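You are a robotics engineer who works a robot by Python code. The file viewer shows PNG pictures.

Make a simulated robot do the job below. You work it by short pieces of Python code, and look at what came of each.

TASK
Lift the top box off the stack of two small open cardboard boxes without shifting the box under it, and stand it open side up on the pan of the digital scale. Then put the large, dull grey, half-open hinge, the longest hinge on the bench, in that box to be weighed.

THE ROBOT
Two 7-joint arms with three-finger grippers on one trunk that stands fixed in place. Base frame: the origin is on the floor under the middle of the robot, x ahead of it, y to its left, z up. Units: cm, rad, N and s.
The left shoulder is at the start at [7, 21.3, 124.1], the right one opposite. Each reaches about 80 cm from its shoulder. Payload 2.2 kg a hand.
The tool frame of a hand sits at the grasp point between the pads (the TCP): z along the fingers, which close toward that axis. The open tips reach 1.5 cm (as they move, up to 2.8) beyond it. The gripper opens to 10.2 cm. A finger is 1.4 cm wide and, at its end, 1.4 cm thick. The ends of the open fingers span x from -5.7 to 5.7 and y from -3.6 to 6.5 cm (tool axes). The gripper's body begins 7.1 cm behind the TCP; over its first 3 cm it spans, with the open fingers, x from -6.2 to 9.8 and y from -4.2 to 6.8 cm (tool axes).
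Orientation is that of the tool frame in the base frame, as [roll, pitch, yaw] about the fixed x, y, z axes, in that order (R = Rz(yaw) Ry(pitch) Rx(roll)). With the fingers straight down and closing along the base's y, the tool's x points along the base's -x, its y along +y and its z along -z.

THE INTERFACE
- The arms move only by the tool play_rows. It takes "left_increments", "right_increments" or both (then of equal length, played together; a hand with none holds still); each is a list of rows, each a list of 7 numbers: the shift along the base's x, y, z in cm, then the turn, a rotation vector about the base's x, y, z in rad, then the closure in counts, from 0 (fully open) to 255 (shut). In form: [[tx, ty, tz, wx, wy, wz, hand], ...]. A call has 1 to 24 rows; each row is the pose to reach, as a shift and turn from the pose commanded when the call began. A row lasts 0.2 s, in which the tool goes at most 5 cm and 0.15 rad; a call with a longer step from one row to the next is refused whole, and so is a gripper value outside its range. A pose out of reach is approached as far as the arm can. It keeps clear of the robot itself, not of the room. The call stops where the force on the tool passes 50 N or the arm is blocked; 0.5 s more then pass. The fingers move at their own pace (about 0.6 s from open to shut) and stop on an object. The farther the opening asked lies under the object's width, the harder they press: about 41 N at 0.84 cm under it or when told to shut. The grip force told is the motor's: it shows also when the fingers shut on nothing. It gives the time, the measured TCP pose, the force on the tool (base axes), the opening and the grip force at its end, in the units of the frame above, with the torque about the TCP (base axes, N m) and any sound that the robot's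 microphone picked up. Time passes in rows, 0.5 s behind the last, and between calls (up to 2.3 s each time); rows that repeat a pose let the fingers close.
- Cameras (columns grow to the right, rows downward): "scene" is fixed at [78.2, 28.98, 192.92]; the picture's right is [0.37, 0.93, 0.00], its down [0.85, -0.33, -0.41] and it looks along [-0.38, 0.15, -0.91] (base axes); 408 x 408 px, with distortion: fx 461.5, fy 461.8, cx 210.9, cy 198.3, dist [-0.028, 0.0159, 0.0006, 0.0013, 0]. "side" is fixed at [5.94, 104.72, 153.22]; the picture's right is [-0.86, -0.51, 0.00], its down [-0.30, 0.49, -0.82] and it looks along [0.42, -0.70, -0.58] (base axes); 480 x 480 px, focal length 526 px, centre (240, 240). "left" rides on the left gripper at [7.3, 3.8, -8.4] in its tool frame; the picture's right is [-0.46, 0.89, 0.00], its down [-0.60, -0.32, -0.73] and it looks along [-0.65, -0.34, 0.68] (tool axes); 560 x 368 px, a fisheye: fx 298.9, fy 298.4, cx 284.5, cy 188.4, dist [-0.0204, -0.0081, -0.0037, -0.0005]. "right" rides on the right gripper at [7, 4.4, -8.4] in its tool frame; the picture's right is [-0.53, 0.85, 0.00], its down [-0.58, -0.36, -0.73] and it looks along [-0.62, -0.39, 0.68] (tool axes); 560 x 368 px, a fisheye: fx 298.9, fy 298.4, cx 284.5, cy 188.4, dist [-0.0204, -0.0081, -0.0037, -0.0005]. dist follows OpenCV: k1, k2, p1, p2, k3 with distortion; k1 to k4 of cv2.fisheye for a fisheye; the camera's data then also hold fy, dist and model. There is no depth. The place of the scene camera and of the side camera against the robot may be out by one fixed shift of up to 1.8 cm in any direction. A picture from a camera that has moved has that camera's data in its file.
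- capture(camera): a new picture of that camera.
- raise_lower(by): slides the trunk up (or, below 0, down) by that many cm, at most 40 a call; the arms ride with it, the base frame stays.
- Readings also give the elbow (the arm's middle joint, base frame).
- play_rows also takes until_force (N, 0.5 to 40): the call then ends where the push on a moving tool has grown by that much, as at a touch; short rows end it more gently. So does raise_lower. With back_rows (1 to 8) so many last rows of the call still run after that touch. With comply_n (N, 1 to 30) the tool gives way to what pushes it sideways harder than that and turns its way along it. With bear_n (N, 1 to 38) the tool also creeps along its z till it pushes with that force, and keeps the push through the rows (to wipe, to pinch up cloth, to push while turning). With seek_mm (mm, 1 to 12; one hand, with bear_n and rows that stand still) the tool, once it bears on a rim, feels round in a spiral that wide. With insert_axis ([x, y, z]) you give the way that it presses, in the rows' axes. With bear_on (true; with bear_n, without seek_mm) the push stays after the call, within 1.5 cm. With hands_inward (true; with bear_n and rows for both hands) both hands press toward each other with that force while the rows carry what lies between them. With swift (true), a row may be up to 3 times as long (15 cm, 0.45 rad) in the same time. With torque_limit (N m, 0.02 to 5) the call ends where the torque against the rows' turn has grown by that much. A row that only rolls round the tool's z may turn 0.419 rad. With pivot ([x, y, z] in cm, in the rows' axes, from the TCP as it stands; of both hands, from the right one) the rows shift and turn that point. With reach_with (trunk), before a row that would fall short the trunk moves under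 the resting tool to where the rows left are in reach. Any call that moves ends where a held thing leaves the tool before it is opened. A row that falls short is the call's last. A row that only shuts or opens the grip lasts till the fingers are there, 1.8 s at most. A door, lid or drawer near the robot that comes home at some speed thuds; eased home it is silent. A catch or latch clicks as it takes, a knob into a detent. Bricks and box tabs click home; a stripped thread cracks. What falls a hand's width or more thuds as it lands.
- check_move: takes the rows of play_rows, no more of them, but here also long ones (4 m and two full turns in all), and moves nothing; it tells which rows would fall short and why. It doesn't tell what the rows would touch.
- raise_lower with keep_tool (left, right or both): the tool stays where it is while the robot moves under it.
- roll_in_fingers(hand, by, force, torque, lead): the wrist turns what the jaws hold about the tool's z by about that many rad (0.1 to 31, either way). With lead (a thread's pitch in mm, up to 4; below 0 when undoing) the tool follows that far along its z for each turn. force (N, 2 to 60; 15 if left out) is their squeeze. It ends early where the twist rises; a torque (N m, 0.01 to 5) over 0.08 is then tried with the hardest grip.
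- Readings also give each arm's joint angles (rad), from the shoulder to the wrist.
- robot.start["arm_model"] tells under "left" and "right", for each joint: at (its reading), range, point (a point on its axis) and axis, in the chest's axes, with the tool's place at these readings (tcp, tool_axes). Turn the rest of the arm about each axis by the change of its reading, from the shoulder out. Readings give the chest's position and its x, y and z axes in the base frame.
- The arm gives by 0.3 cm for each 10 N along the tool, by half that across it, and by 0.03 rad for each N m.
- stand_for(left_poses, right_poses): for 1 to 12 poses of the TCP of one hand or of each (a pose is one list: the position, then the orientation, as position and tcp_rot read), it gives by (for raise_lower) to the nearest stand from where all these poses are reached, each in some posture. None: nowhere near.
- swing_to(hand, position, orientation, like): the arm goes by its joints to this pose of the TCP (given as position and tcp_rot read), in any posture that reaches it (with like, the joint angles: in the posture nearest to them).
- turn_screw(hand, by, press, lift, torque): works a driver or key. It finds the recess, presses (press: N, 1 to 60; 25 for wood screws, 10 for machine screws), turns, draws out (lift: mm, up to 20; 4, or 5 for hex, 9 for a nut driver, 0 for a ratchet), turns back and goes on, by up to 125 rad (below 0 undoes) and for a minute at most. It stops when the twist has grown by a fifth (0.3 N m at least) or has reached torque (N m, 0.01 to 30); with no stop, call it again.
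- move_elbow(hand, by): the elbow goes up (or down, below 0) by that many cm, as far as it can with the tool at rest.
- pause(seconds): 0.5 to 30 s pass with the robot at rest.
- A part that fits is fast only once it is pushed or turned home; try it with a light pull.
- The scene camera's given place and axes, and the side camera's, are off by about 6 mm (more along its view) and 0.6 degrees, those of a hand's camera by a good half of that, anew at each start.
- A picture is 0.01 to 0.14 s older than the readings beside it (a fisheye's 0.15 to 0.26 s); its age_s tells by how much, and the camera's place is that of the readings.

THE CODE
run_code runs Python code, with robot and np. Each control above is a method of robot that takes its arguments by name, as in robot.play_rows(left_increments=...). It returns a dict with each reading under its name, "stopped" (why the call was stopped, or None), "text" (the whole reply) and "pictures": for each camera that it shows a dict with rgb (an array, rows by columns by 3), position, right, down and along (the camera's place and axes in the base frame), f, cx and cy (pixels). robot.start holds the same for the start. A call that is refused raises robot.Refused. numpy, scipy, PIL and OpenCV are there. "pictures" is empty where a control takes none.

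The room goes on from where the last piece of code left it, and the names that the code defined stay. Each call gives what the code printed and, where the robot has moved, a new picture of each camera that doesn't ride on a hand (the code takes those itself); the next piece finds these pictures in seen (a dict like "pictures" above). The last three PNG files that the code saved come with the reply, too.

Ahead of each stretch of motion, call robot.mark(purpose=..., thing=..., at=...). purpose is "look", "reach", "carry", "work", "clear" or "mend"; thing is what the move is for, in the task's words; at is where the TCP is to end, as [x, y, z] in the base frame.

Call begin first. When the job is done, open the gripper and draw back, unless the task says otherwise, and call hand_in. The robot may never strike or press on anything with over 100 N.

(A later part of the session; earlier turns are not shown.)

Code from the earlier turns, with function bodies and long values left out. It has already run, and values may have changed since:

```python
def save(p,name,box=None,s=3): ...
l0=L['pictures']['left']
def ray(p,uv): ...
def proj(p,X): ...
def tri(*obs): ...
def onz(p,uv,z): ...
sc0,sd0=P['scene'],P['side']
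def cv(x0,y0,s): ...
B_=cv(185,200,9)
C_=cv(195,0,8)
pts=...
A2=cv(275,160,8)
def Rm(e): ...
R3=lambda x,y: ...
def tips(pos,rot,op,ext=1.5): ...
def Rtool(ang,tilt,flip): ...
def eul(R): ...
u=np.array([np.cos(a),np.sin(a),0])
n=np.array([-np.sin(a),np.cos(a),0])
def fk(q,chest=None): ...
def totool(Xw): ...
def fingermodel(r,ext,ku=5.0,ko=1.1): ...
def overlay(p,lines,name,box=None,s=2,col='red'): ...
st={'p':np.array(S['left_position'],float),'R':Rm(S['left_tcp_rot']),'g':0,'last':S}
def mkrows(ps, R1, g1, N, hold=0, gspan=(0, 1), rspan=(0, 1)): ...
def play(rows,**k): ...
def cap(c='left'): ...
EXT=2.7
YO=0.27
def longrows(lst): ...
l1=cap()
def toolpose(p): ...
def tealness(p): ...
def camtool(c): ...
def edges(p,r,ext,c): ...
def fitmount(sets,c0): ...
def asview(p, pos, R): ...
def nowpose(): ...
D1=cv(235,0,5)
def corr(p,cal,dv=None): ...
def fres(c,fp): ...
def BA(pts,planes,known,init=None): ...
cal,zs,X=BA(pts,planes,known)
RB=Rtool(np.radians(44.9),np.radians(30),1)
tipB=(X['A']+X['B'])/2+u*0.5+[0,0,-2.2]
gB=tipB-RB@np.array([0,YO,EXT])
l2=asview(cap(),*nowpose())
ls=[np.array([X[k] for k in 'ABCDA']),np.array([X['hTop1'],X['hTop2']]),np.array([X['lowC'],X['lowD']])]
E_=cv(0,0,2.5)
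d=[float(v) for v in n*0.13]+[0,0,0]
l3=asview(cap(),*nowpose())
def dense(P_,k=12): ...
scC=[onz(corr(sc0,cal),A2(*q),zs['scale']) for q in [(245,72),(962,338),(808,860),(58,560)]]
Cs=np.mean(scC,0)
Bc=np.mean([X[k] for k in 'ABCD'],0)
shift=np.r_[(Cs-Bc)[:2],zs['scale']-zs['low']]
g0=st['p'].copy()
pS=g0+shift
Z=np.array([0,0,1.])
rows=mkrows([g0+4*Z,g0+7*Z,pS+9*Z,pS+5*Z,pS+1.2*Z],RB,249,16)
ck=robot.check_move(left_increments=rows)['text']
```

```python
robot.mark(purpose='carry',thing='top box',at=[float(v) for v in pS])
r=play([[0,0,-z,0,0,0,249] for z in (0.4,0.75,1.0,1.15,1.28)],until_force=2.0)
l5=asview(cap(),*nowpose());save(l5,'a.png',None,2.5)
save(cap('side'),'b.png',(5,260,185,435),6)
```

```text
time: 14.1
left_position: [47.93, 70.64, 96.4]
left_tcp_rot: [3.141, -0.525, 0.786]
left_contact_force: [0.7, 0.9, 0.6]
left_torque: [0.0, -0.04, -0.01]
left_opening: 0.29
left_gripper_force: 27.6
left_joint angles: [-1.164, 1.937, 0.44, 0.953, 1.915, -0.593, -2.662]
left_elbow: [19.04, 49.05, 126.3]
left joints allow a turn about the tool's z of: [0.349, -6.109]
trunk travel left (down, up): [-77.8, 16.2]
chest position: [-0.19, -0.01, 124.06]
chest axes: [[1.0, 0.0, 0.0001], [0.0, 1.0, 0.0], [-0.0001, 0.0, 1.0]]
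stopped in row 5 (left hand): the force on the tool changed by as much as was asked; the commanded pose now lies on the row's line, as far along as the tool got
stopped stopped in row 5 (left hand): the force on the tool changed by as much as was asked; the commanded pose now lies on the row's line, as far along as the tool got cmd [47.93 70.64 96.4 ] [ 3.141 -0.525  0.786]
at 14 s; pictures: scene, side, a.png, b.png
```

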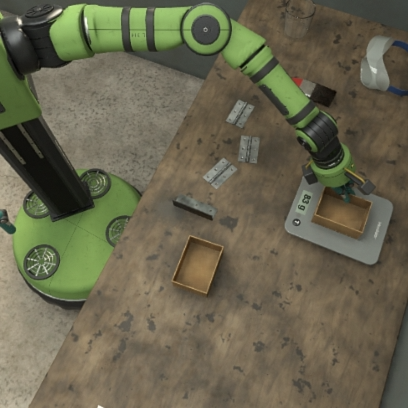

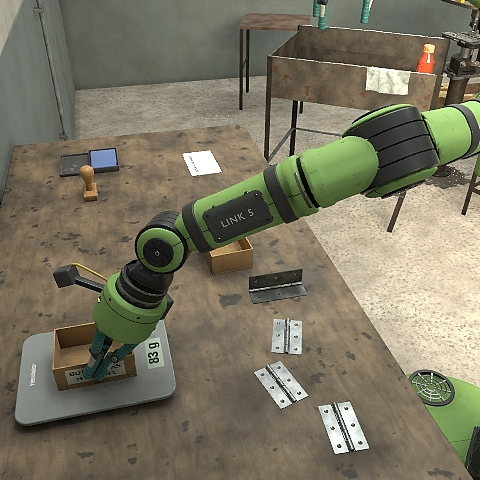

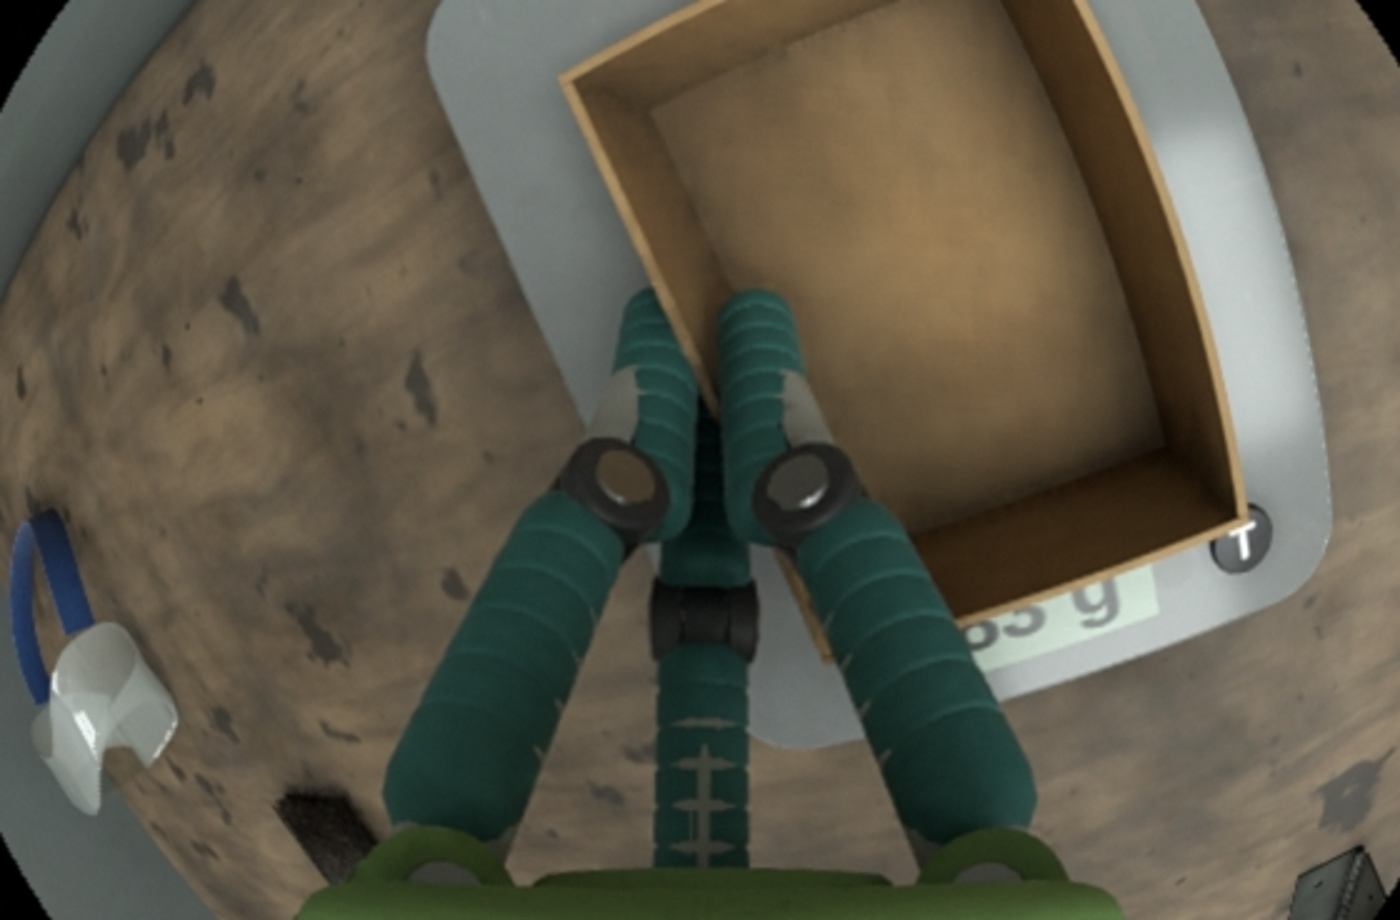

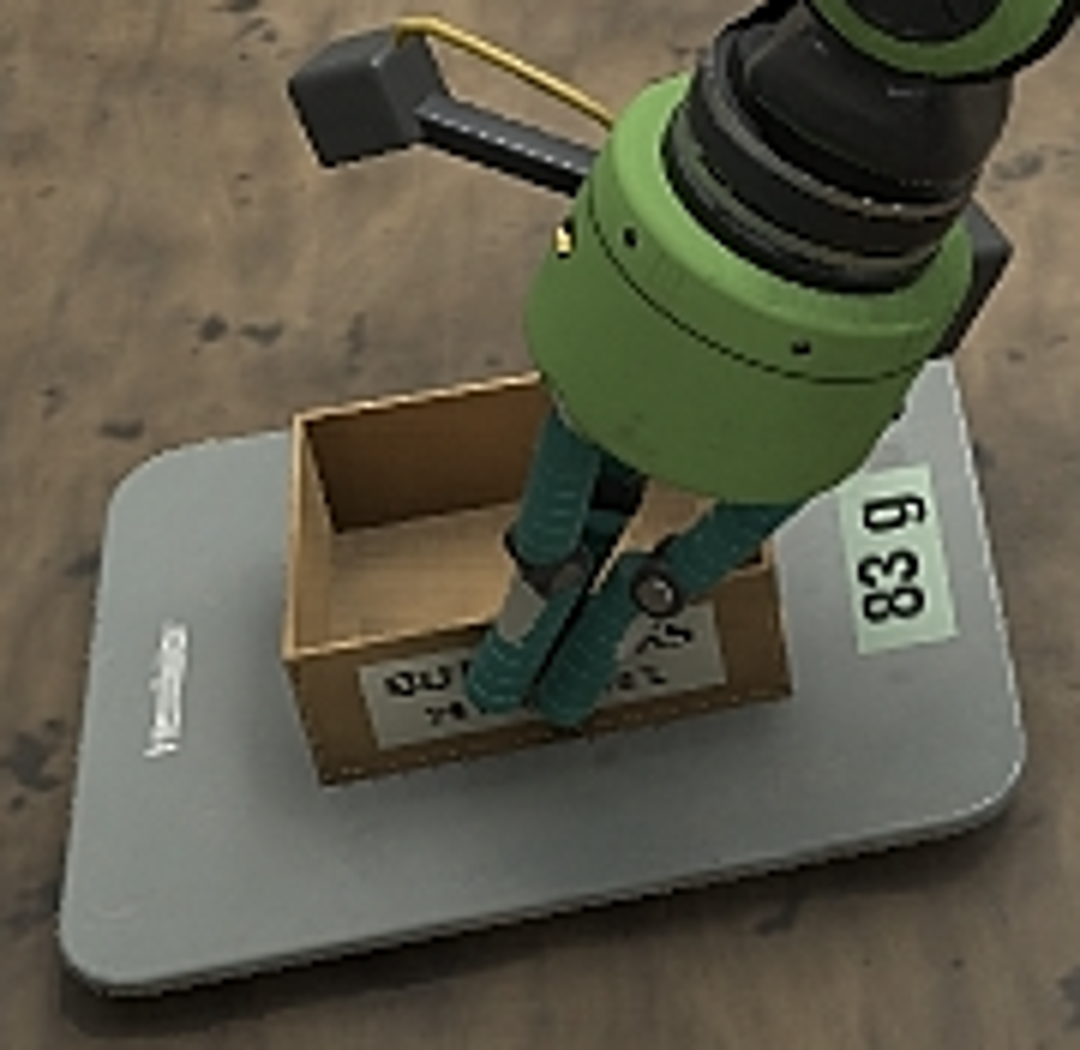

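```python
st['p']=np.array([47.757,70.765,96.28]);st['R']=RB.copy()
up=st['p']+5.5*Z-u*0.5
robot.mark(purpose='clear',thing='top box',at=[float(v) for v in up])
rows=[[0,0,0,0,0,0,g] for g in (225,190)]
st['g']=190
rows+=mkrows([up],RB,190,5)
r=play(rows)
l6=asview(cap(),*nowpose());save(l6,'a.png',None,2.5);print(l6['rep']['position']-l6['position'])
sd6=cap('side');sc6=cap('scene')
save(sd6,'b.png',(35,295,175,405),8);save(sc6,'c.png',(295,170,385,250),11)
```

```text
time: 16.2
left_position: [47.41, 70.32, 101.92]
left_tcp_rot: [3.141, -0.525, 0.786]
left_contact_force: [-0.6, 0.3, -0.5]
left_torque: [0.0, 0.0, -0.02]
left_opening: 2.36
left_gripper_force: 0.2
left_joint angles: [-0.869, 1.897, 0.328, 1.047, 1.792, -0.733, -2.621]
left_elbow: [16.82, 49.22, 128.86]
left joints allow a turn about the tool's z of: [0.349, -6.109]
trunk travel left (down, up): [-77.8, 16.2]
chest position: [0.08, 0.02, 124.18]
chest axes: [[1.0, 0.0, 0.0001], [0.0, 1.0, 0.0002], [-0.0001, -0.0002, 1.0]]
stopped None cmd [ 47.403  70.411 101.78 ] [ 3.142 -0.524  0.784]
[0.154 0.027 0.043]
at 16 s; pictures: scene, side, a.png, b.png, c.png
```

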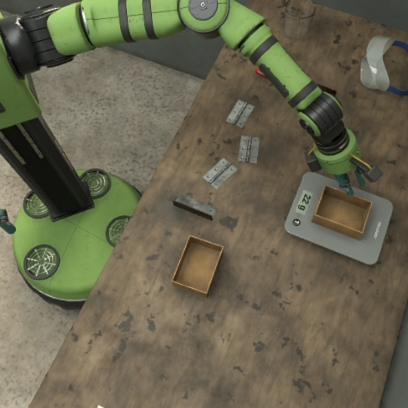

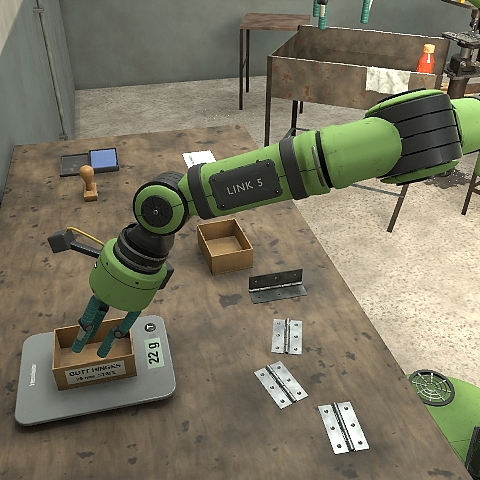

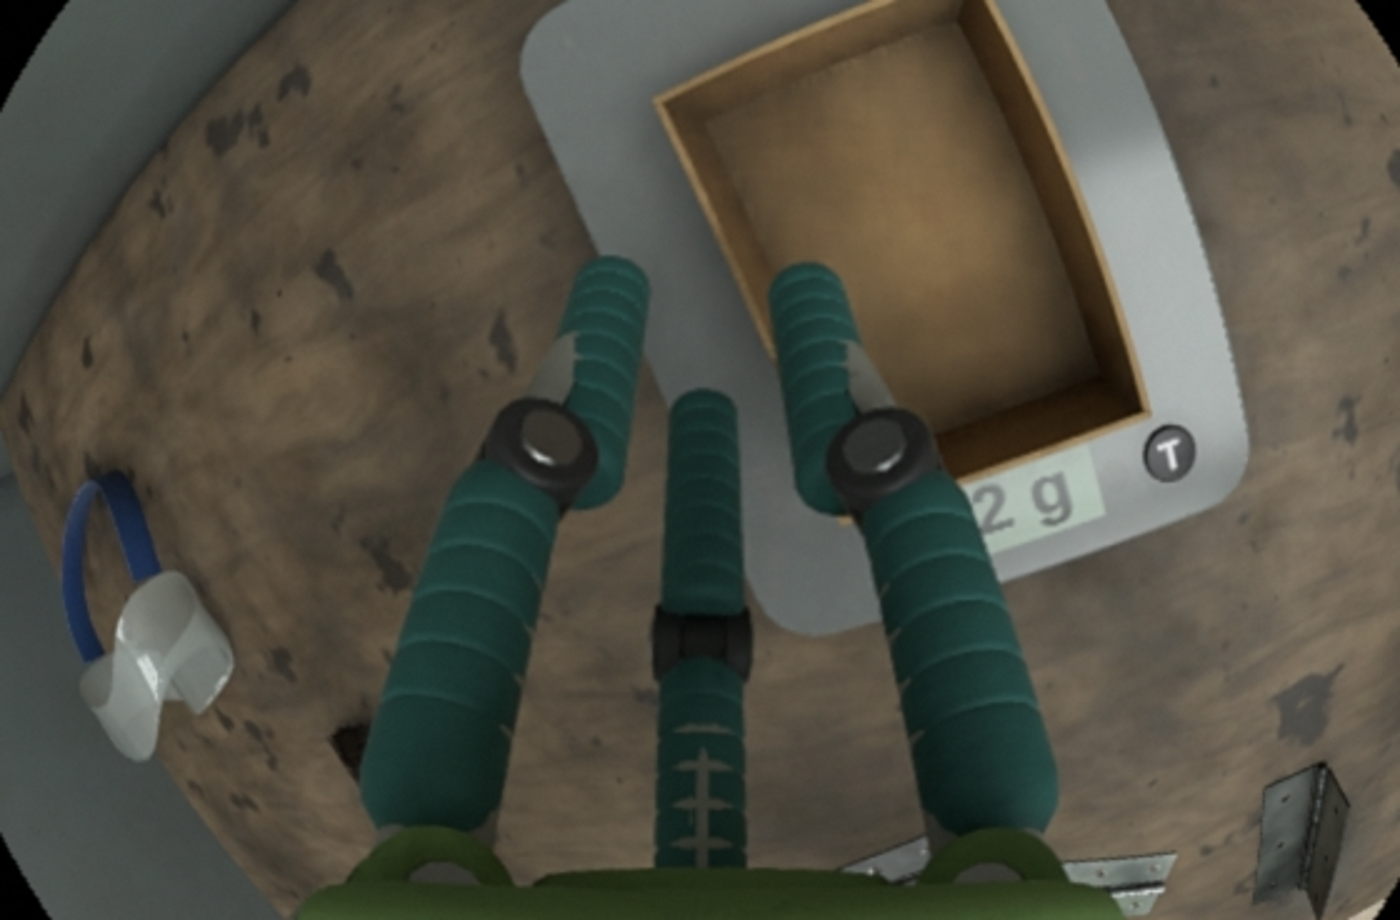

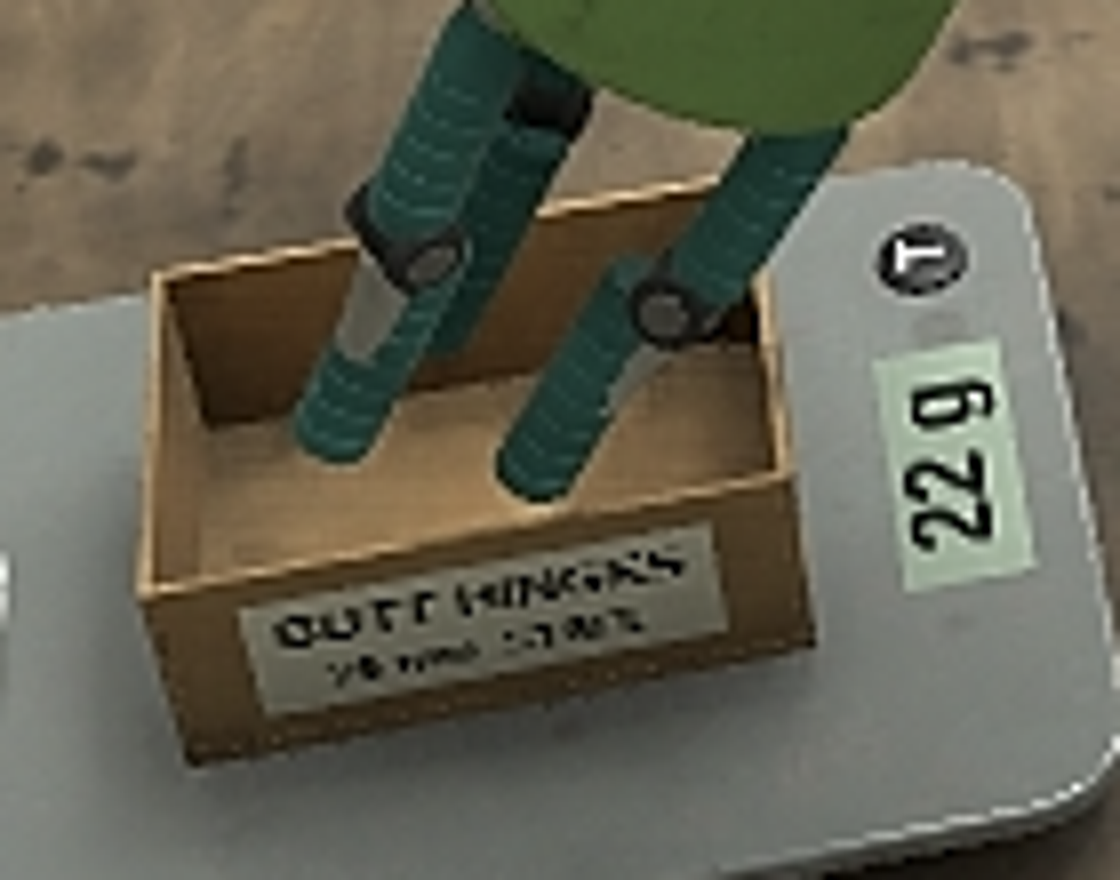

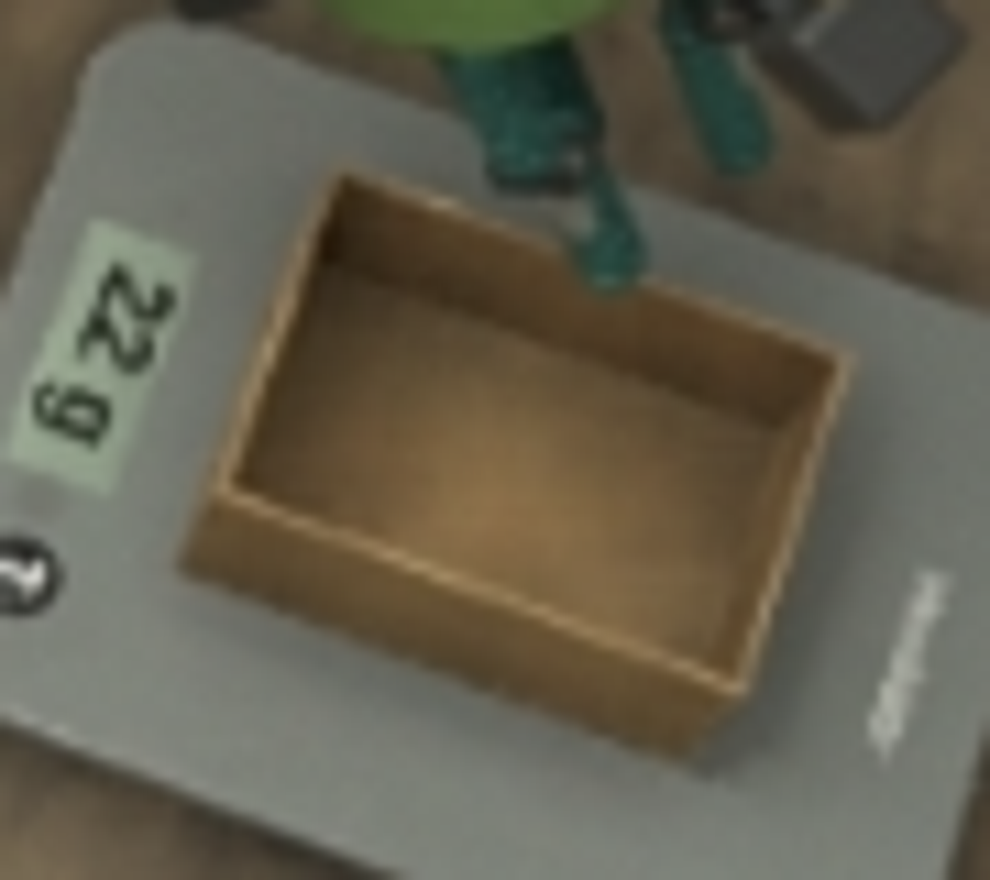

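```python
RH=Rtool(np.radians(45.2),np.radians(30),1)
tipH=u*54.5+n*(-0.1)+Z*91.7
gH=tipH-RH@np.array([0,YO,2.6]);print(gH)
preH=gH+5*Z
p0=st['p'].copy()
rows=mkrows([p0+(preH-p0)*0.2+3*Z,preH+5*Z,preH],RH,183,13)
ck=robot.check_move(left_increments=rows+longrows([(gH,RH)]))['text'];print(ck)
if ck.startswith('every'):
    robot.mark(purpose='reach',thing='large dull grey half-open hinge',at=[float(v) for v in gH])
    r=play(rows)
    l7=asview(cap(),*nowpose());print(l7['rep']['position']-l7['position'])
    overlay(corr(l7,cal),[dense([X['hTop1'],X['hTop2']]),dense([X['lowC'],X['lowD']]),dense([X['lowAbot'],X['lowBbot']])],'a.png',s=2.5)
    save(l7,'b.png',(200,50,400,290),5)
    save(l6,'c.png',(490,295,550,368),14)
```

```text
[37.5   37.734 93.952]
every row is in reach
time: 19.3
left_position: [37.57, 37.66, 99.05]
left_tcp_rot: [3.141, -0.522, 0.787]
left_contact_force: [0.1, -0.1, 0.5]
left_torque: [-0.01, 0.0, -0.01]
left_opening: 2.64
left_gripper_force: 0.0
left_joint angles: [-0.621, 1.885, 0.22, 2.433, 0.885, -1.286, -1.124]
left_elbow: [15.23, 49.75, 130.27]
left joints allow a turn about the tool's z of: [2.443, -4.189]
trunk travel left (down, up): [-77.8, 16.2]
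chest position: [-0.12, -0.02, 124.0]
chest axes: [[1.0, 0.0, 0.0002], [0.0, 1.0, -0.0002], [-0.0002, 0.0002, 1.0]]
stopped None cmd [37.5   37.734 98.952] [ 3.142 -0.524  0.789]
[0.21  0.061 0.115]
at 19 s; pictures: scene, side, a.png, b.png, c.png
```

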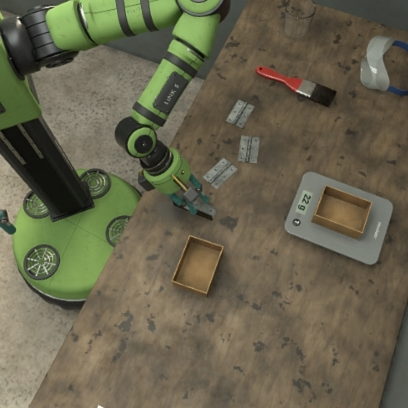

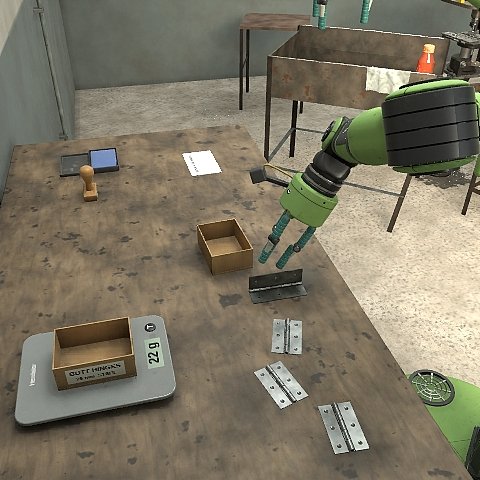

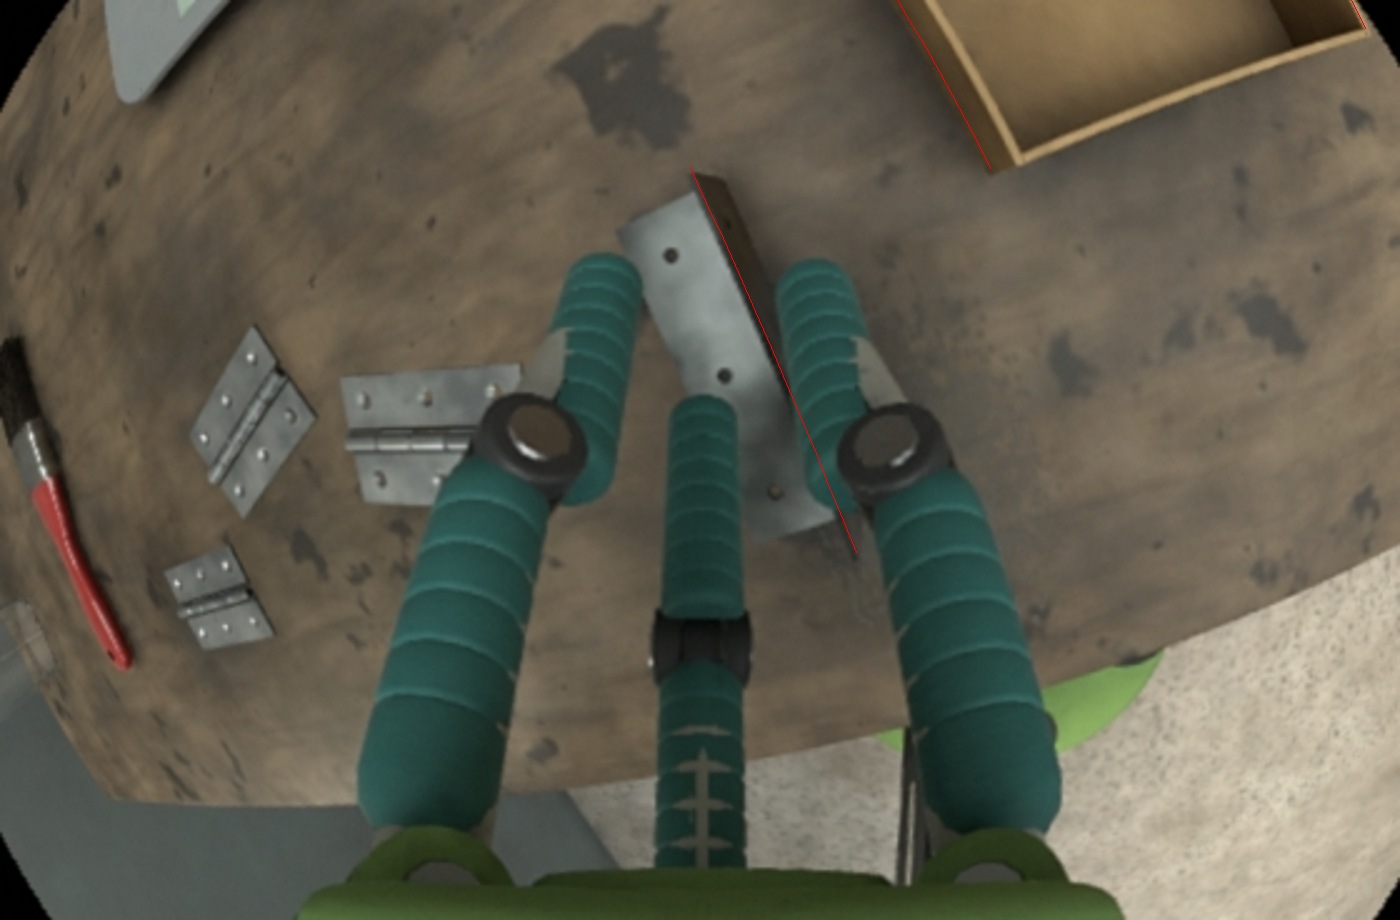

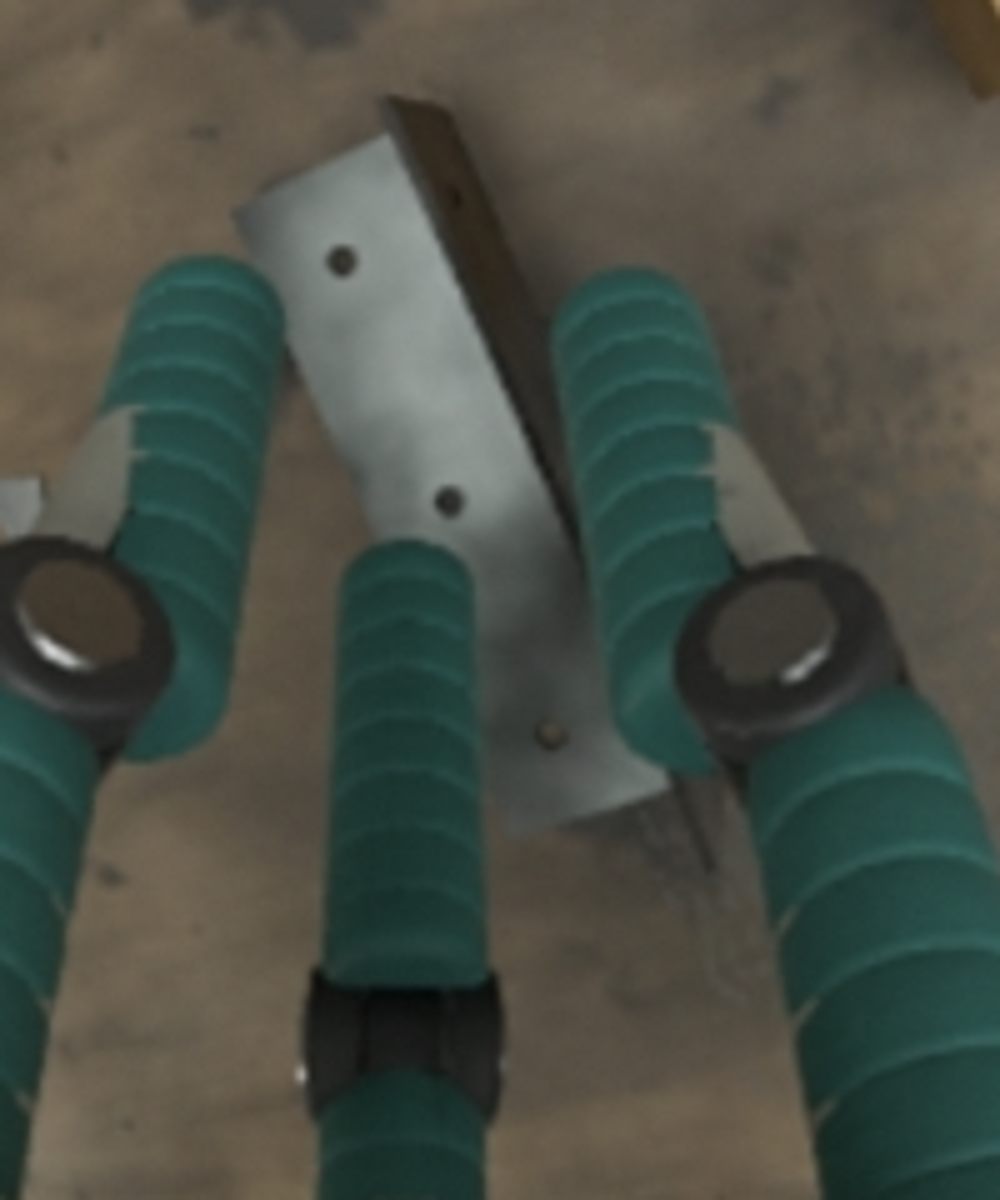

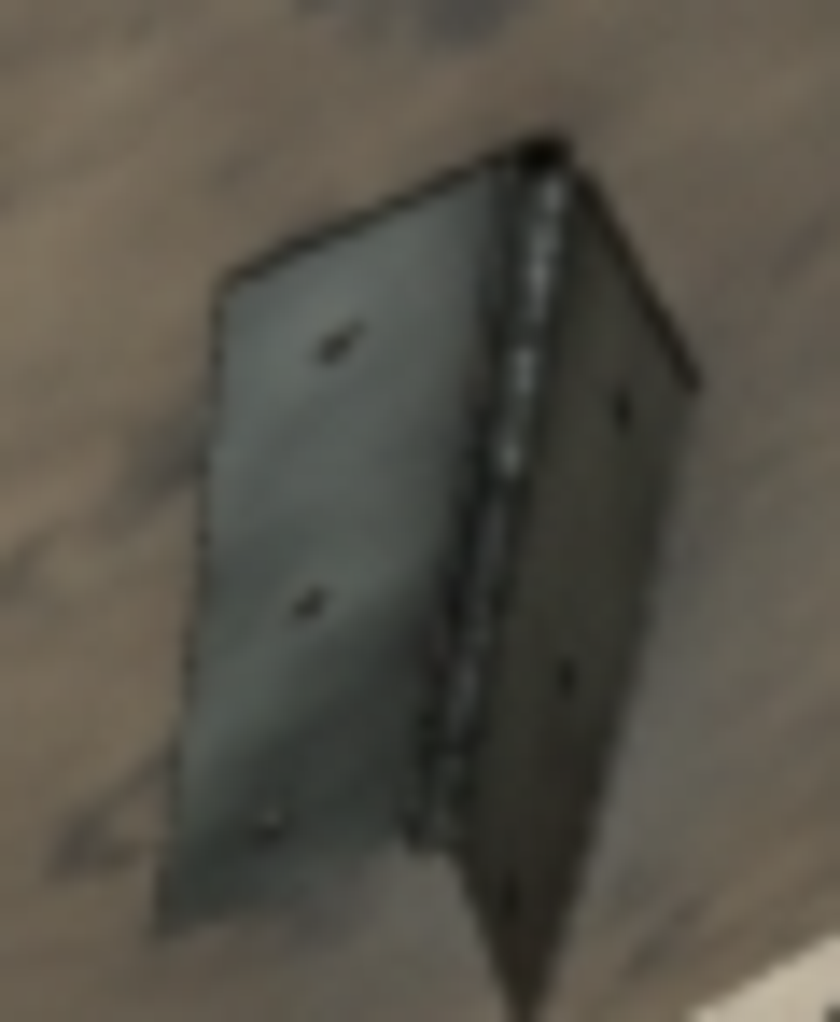

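```python
F_=cv(200,50,5);G_=cv(490,295,14)
def un_(p): return np.array([p@u,p@n,p[2]]).round(2)
l7c=corr(l7,cal);l6c=corr(l6,cal);sdc,scc,l0c=corr(sd0,cal),corr(sc0,cal),corr(l0,cal)
for k,uv,z in [('top2',F_(386,97),93.26),('top1',F_(714,870),93.26),('back2',F_(447,108),90.2),('flat2',F_(233,212),90.2),('flat1',F_(508,836),90.2),('h1',F_(342,261),90.2),('h2',F_(450,501),90.2),('h3',F_(551,734),90.2),('spot',E_(615,68),90.0)]:
    print(k,un_(onz(l7c,uv,z)))
for k,o in {'top2':[(l7c,F_(386,97)),(l6c,G_(699,388)),(sdc,B_(578,697)),(l0c,C_(683,239))],
 'knuckle':[(l6c,G_(541,155)),(sdc,B_(577,822)),(l0c,C_(692,185))],
 'vhole':[(l7c,F_(456,197)),(l6c,G_(622,408)),(sdc,B_(639,731))],
 'hole':[(l7c,F_(342,261)),(l6c,G_(338,346)),(sdc,B_(668,877)),(l0c,C_(645,64))]}.items():
    t=tri(*o);print(k,un_(t[0]),t[1])
# box on the scale
H_=cv(35,295,8);I_=cv(295,170,11);zr=zs['scale']+4.44
for k,o in {'A':[(sdc,H_(786,472)),(scc,I_(342,174)),(l6c,E_(843,520))],'B':[(sdc,H_(147,594)),(scc,I_(848,357)),(l6c,E_(660,102))],'C':[(sdc,H_(158,277)),(scc,I_(742,690))],'D':[(scc,I_(224,491)),(l6c,E_(1146,414))]}.items():
    print(k,[un_(onz(p,uv,zr)) for p,uv in o])
l1c=corr(l1,cal)
print([un_(onz(l1c,D1(*q),zs['rim'])) for q in [(217,264),(767,43),(1053,819)]])
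```

```text
top2 [57.8  -0.08 93.26]
top1 [47.85 -0.08 93.26]
back2 [57.79 -0.11 90.2 ]
flat2 [57.76  3.2  90.2 ]
flat1 [47.96  3.27 90.2 ]
h1 [56.48  2.06 90.2 ]
h2 [52.86  2.05 90.2 ]
h3 [49.24  2.05 90.2 ]
spot [62.11  1.35 90.  ]
top2 [57.88 -0.08 93.34] [0.09, 0.09, 0.1, 0.06]
knuckle [57.99  0.18 90.36] [0.06, 0.06, 0.09]
vhole [56.55 -0.07 92.21] [0.08, 0.11, 0.14]
hole [56.57  2.06 90.22] [0.09, 0.07, 0.09, 0.09]
A [array([79.07, 15.83, 96.1 ]), array([79.25, 15.75, 96.1 ]), array([79.05, 16.02, 96.1 ])]
B [array([89.84, 16.01, 96.1 ]), array([89.94, 15.89, 96.1 ]), array([89.78, 16.02, 96.1 ])]
C [array([89.94,  8.2 , 96.1 ]), array([89.94,  8.12, 96.1 ])]
D [array([79.23,  8.11, 96.1 ]), array([79.08,  8.23, 96.1 ])]
[array([64.95, -6.12, 98.8 ]), array([ 64.99, -13.67,  98.8 ]), array([ 54.5 , -13.59,  98.8 ])]
at 19 s; pictures: none, as the robot has not moved
```

```python
RH=Rtool(np.radians(45.0),np.radians(30),1)
tipH=u*54.4+n*(-0.04)+Z*91.72
gH=tipH-RH@np.array([0,YO,2.6])+n*0.05
robot.mark(purpose='reach',thing='large dull grey half-open hinge',at=[float(v) for v in gH])
r=play(mkrows([gH],RH,196,5,gspan=(0,0.2)))
l8=asview(cap(),*nowpose());print(l8['rep']['position']-l8['position'])
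def W(a_,b_,c_): return u*a_+n*b_+Z*c_
hm=[dense([W(47.87,-.04,93.28),W(57.85,-.04,93.28),W(57.85,-.12,90.2),W(57.85,3.22,90.2),W(47.87,3.22,90.2),W(47.87,-.12,90.2),W(47.87,-.04,93.28)])]
overlay(corr(l8,cal),hm,'a.png',(150,20,430,320),4)
save(cap('side'),'b.png',(230,230,330,320),10)
```

```text
time: 20.9
left_position: [37.34, 37.74, 94.07]
left_tcp_rot: [3.141, -0.522, 0.787]
left_contact_force: [-0.5, -0.3, 0.2]
left_torque: [0.01, -0.02, -0.01]
left_opening: 2.16
left_gripper_force: 0.0
left_joint angles: [-0.88, 1.957, 0.262, 2.377, 0.717, -1.196, -0.963]
left_elbow: [18.04, 48.92, 129.26]
left joints allow a turn about the tool's z of: [2.618, -4.014]
trunk travel left (down, up): [-77.8, 16.2]
chest position: [-0.11, -0.05, 124.01]
chest axes: [[1.0, 0.0, 0.0001], [0.0, 1.0, 0.0], [-0.0001, 0.0, 1.0]]
stopped None cmd [37.349 37.745 93.972] [ 3.142 -0.524  0.785]
[ 0.153 -0.017 -0.005]
at 21 s; pictures: scene, side, a.png, b.png
```

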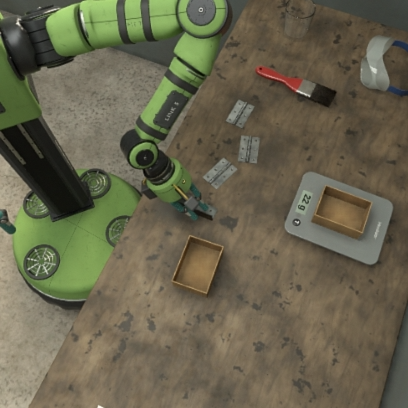

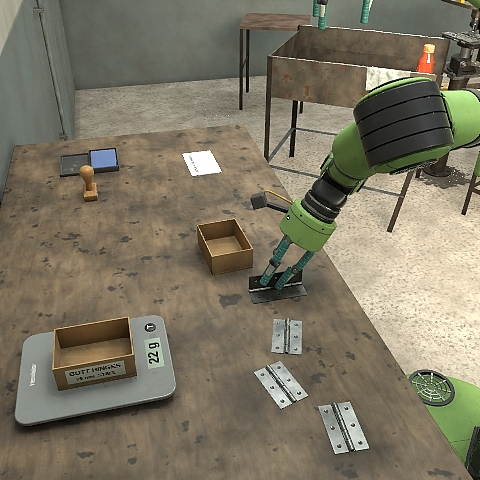

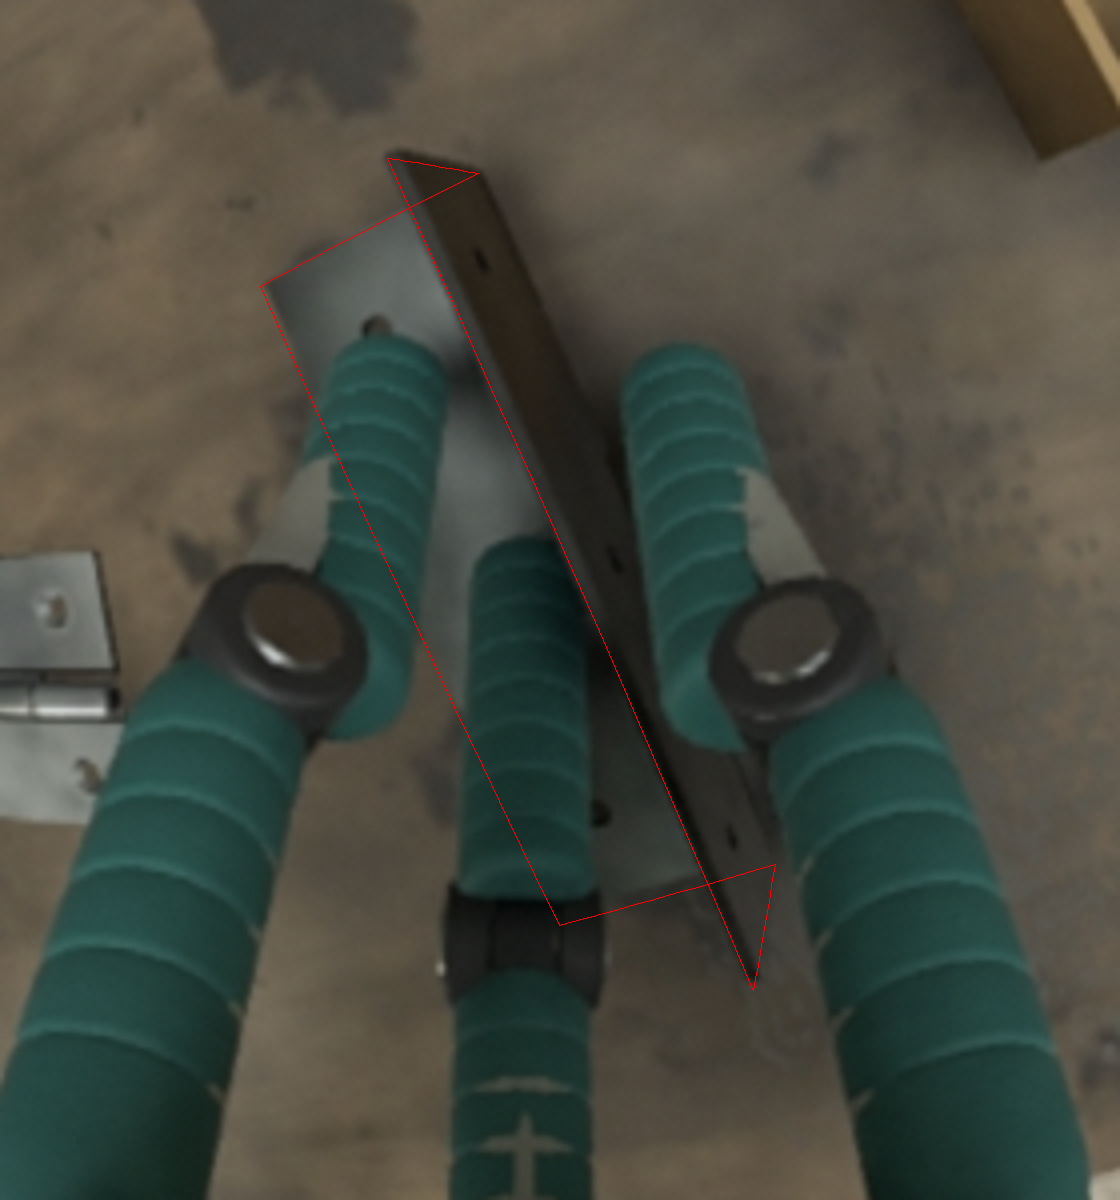

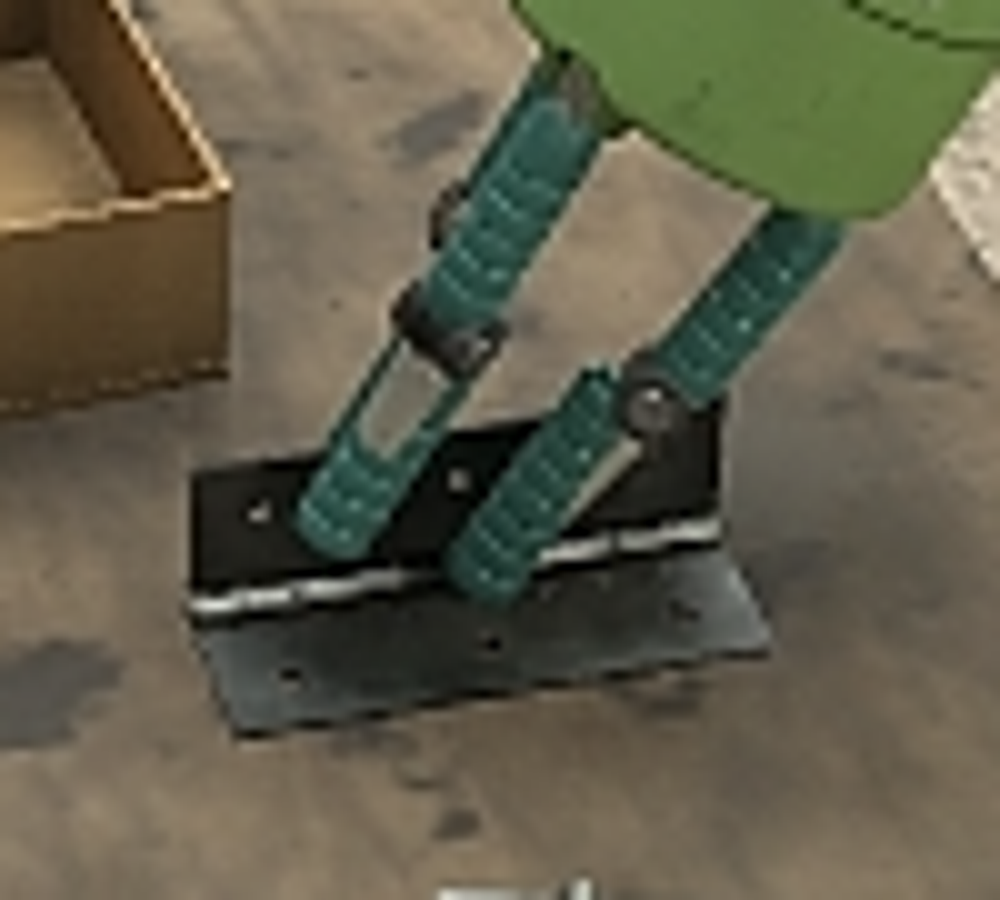

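```python
robot.mark(purpose='reach',thing='large dull grey half-open hinge',at=[float(v) for v in gH])
d=[float(v) for v in -n*0.07]+[0,0,0]
r=play([d+[g] for g in (218,234,255,255)])
l9=asview(cap(),*nowpose());print(l9['rep']['position']-l9['position'])
overlay(corr(l9,cal),hm,'a.png',(150,20,430,320),4)
sd9=cap('side');save(sd9,'b.png',(230,230,330,320),10)
```

```text
time: 22.4
left_position: [37.51, 37.58, 94.08]
left_tcp_rot: [-3.141, -0.521, 0.787]
left_contact_force: [-0.1, 0.0, 0.2]
left_mean force: [0.29, -0.12, -0.11]
left_torque: [-0.01, 0.01, -0.02]
left_opening: 0.3
left_gripper_force: 40.7
left_joint angles: [-0.888, 1.965, 0.269, 2.375, 0.717, -1.196, -0.956]
left_elbow: [18.31, 49.27, 129.61]
left joints allow a turn about the tool's z of: [2.618, -4.014]
trunk travel left (down, up): [-77.8, 16.2]
chest position: [-0.09, -0.04, 124.0]
chest axes: [[1.0, 0.0, 0.0], [0.0, 1.0, -0.0001], [0.0, 0.0001, 1.0]]
stopped None cmd [37.399 37.696 93.972] [ 3.142 -0.524  0.785]
[ 0.185 -0.023 -0.147]
at 22 s; pictures: scene, side, a.png, b.png
```

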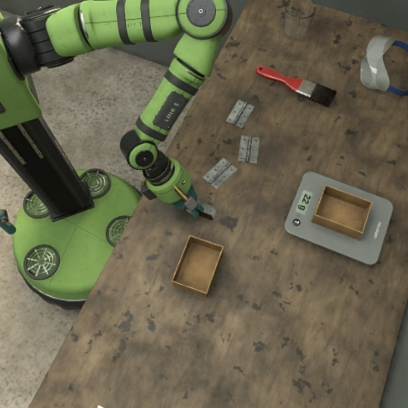

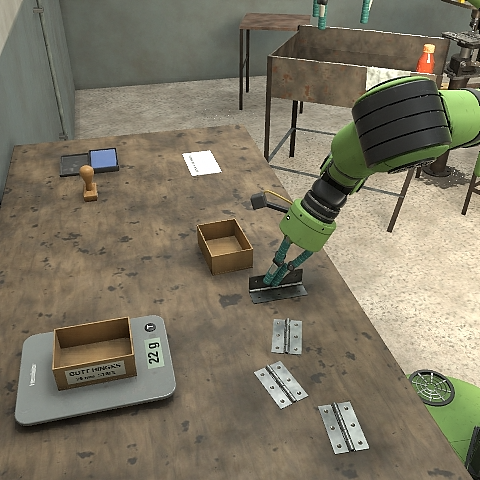

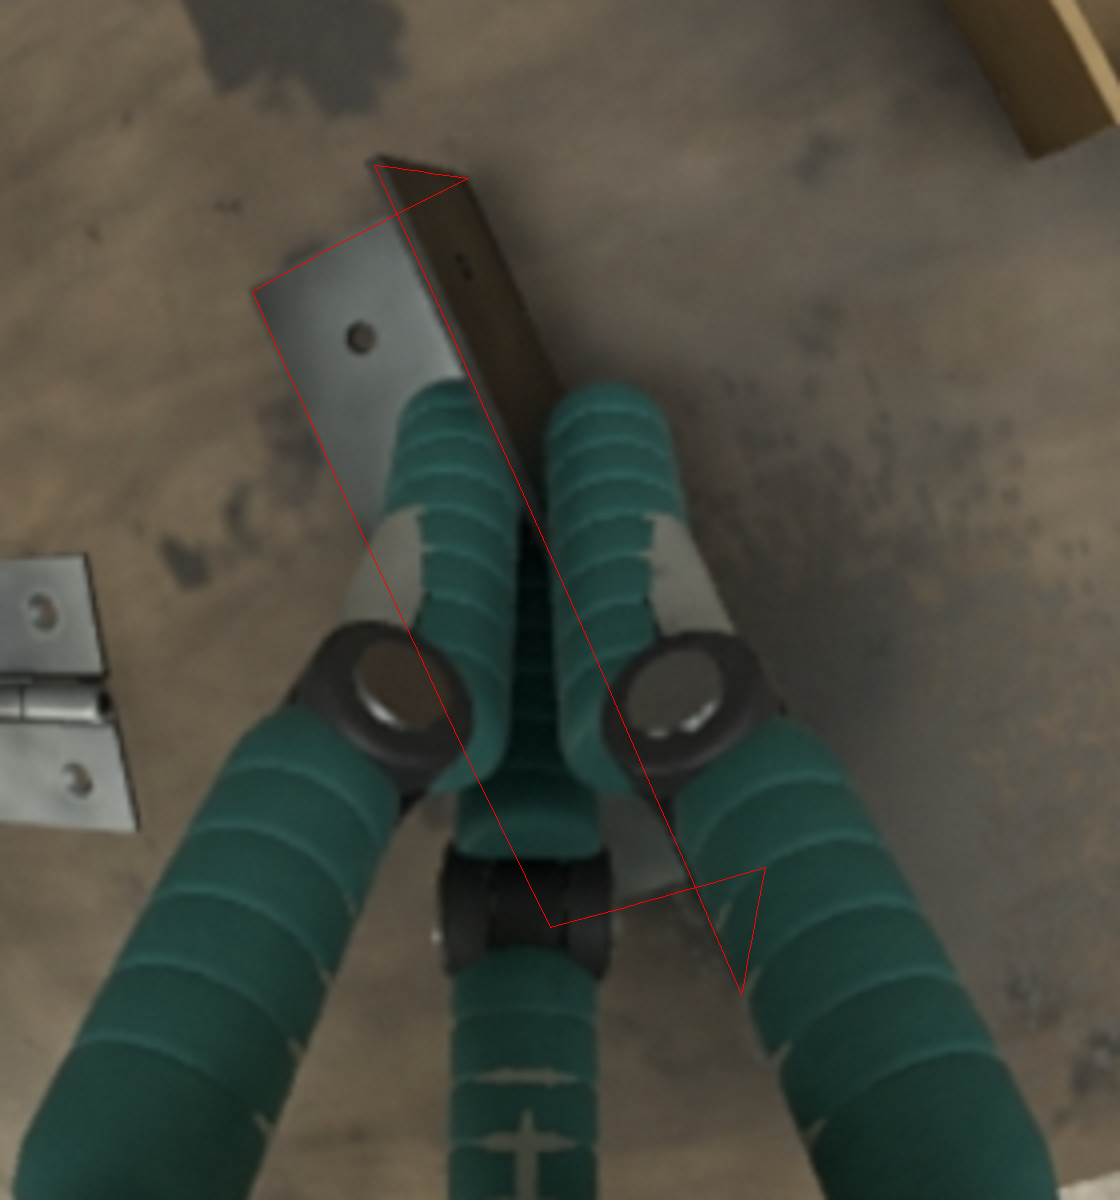

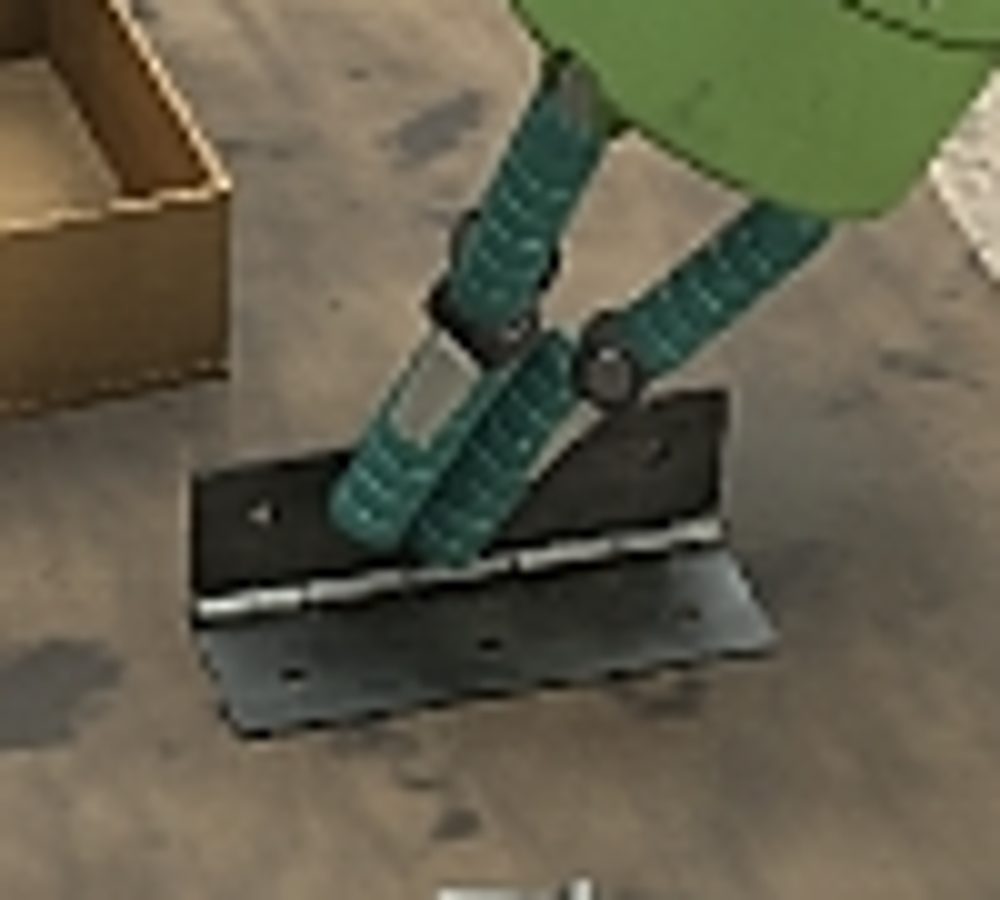

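```python
h0=st['p'].copy()
hmT=[(l-l9['tp'])@l9['tR'] for l in hm]
pI=h0+u*(84.47-52.88)+n*(11.2+0.04)+Z*(zs['scale']+0.2-zs['tab'])
hov=pI+Z*(4.24+3.0)
rows=mkrows([h0+6*Z,h0+11*Z,hov+4*Z,hov+2.5*Z,hov],RH,255,17)
print(np.array(rows)[:,:3],pI)
ck=robot.check_move(left_increments=rows+longrows([(pI,RH)]))['text'];print(ck)
if ck.startswith('every'):
    robot.mark(purpose='carry',thing='large dull grey half-open hinge',at=[float(v) for v in pI])
    r=play(rows)
    l10=asview(cap(),*nowpose());print(l10['rep']['position']-l10['position'])
    rim=np.array([W(79.1,15.98,zr),W(89.82,16.0,zr),W(89.84,8.25,zr),W(79.12,8.22,zr),W(79.1,15.98,zr)])
    hw=[l@l10['tR'].T+l10['tp'] for l in hmT]
    overlay(corr(l10,cal),hw+[dense(rim)],'a.png',(150,0,450,300),4)
    sd10=cap('side');overlay(corr(sd10,cal),hw+[rim],'b.png',(25,265,175,405),7)
    sc10=cap('scene');overlay(corr(sc10,cal),hw+[rim],'c.png',(295,160,390,250),11)
```

```text
[[ 0.008  0.018  1.175]
 [ 0.109  0.23   2.767]
 [ 0.481  1.013  4.548]
 [ 1.194  2.513  6.145]
 [ 2.149  4.524  7.432]
 [ 3.257  6.854  8.464]
 [ 4.46   9.387  9.297]
 [ 5.72  12.04   9.97 ]
 [ 7.006 14.745 10.503]
 [ 8.287 17.442 10.909]
 [ 9.537 20.072 11.193]
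 [10.728 22.578 11.357]
 [11.833 24.904 11.393]
 [12.824 26.991 11.281]
 [13.667 28.765 10.962]
 [14.27  30.034 10.223]
 [14.39  30.285  9.109]] [51.789 67.981 95.84 ]
left hand would fall short: row 18 (row 18: joint 1 at its end (1 is at the shoulder); short by 0.9 cm and 0.0 rad; another posture of the arm reaches the last pose; with reach_with the robot looks for a place from which the rows are in reach)
at 22 s; pictures: scene, side
```

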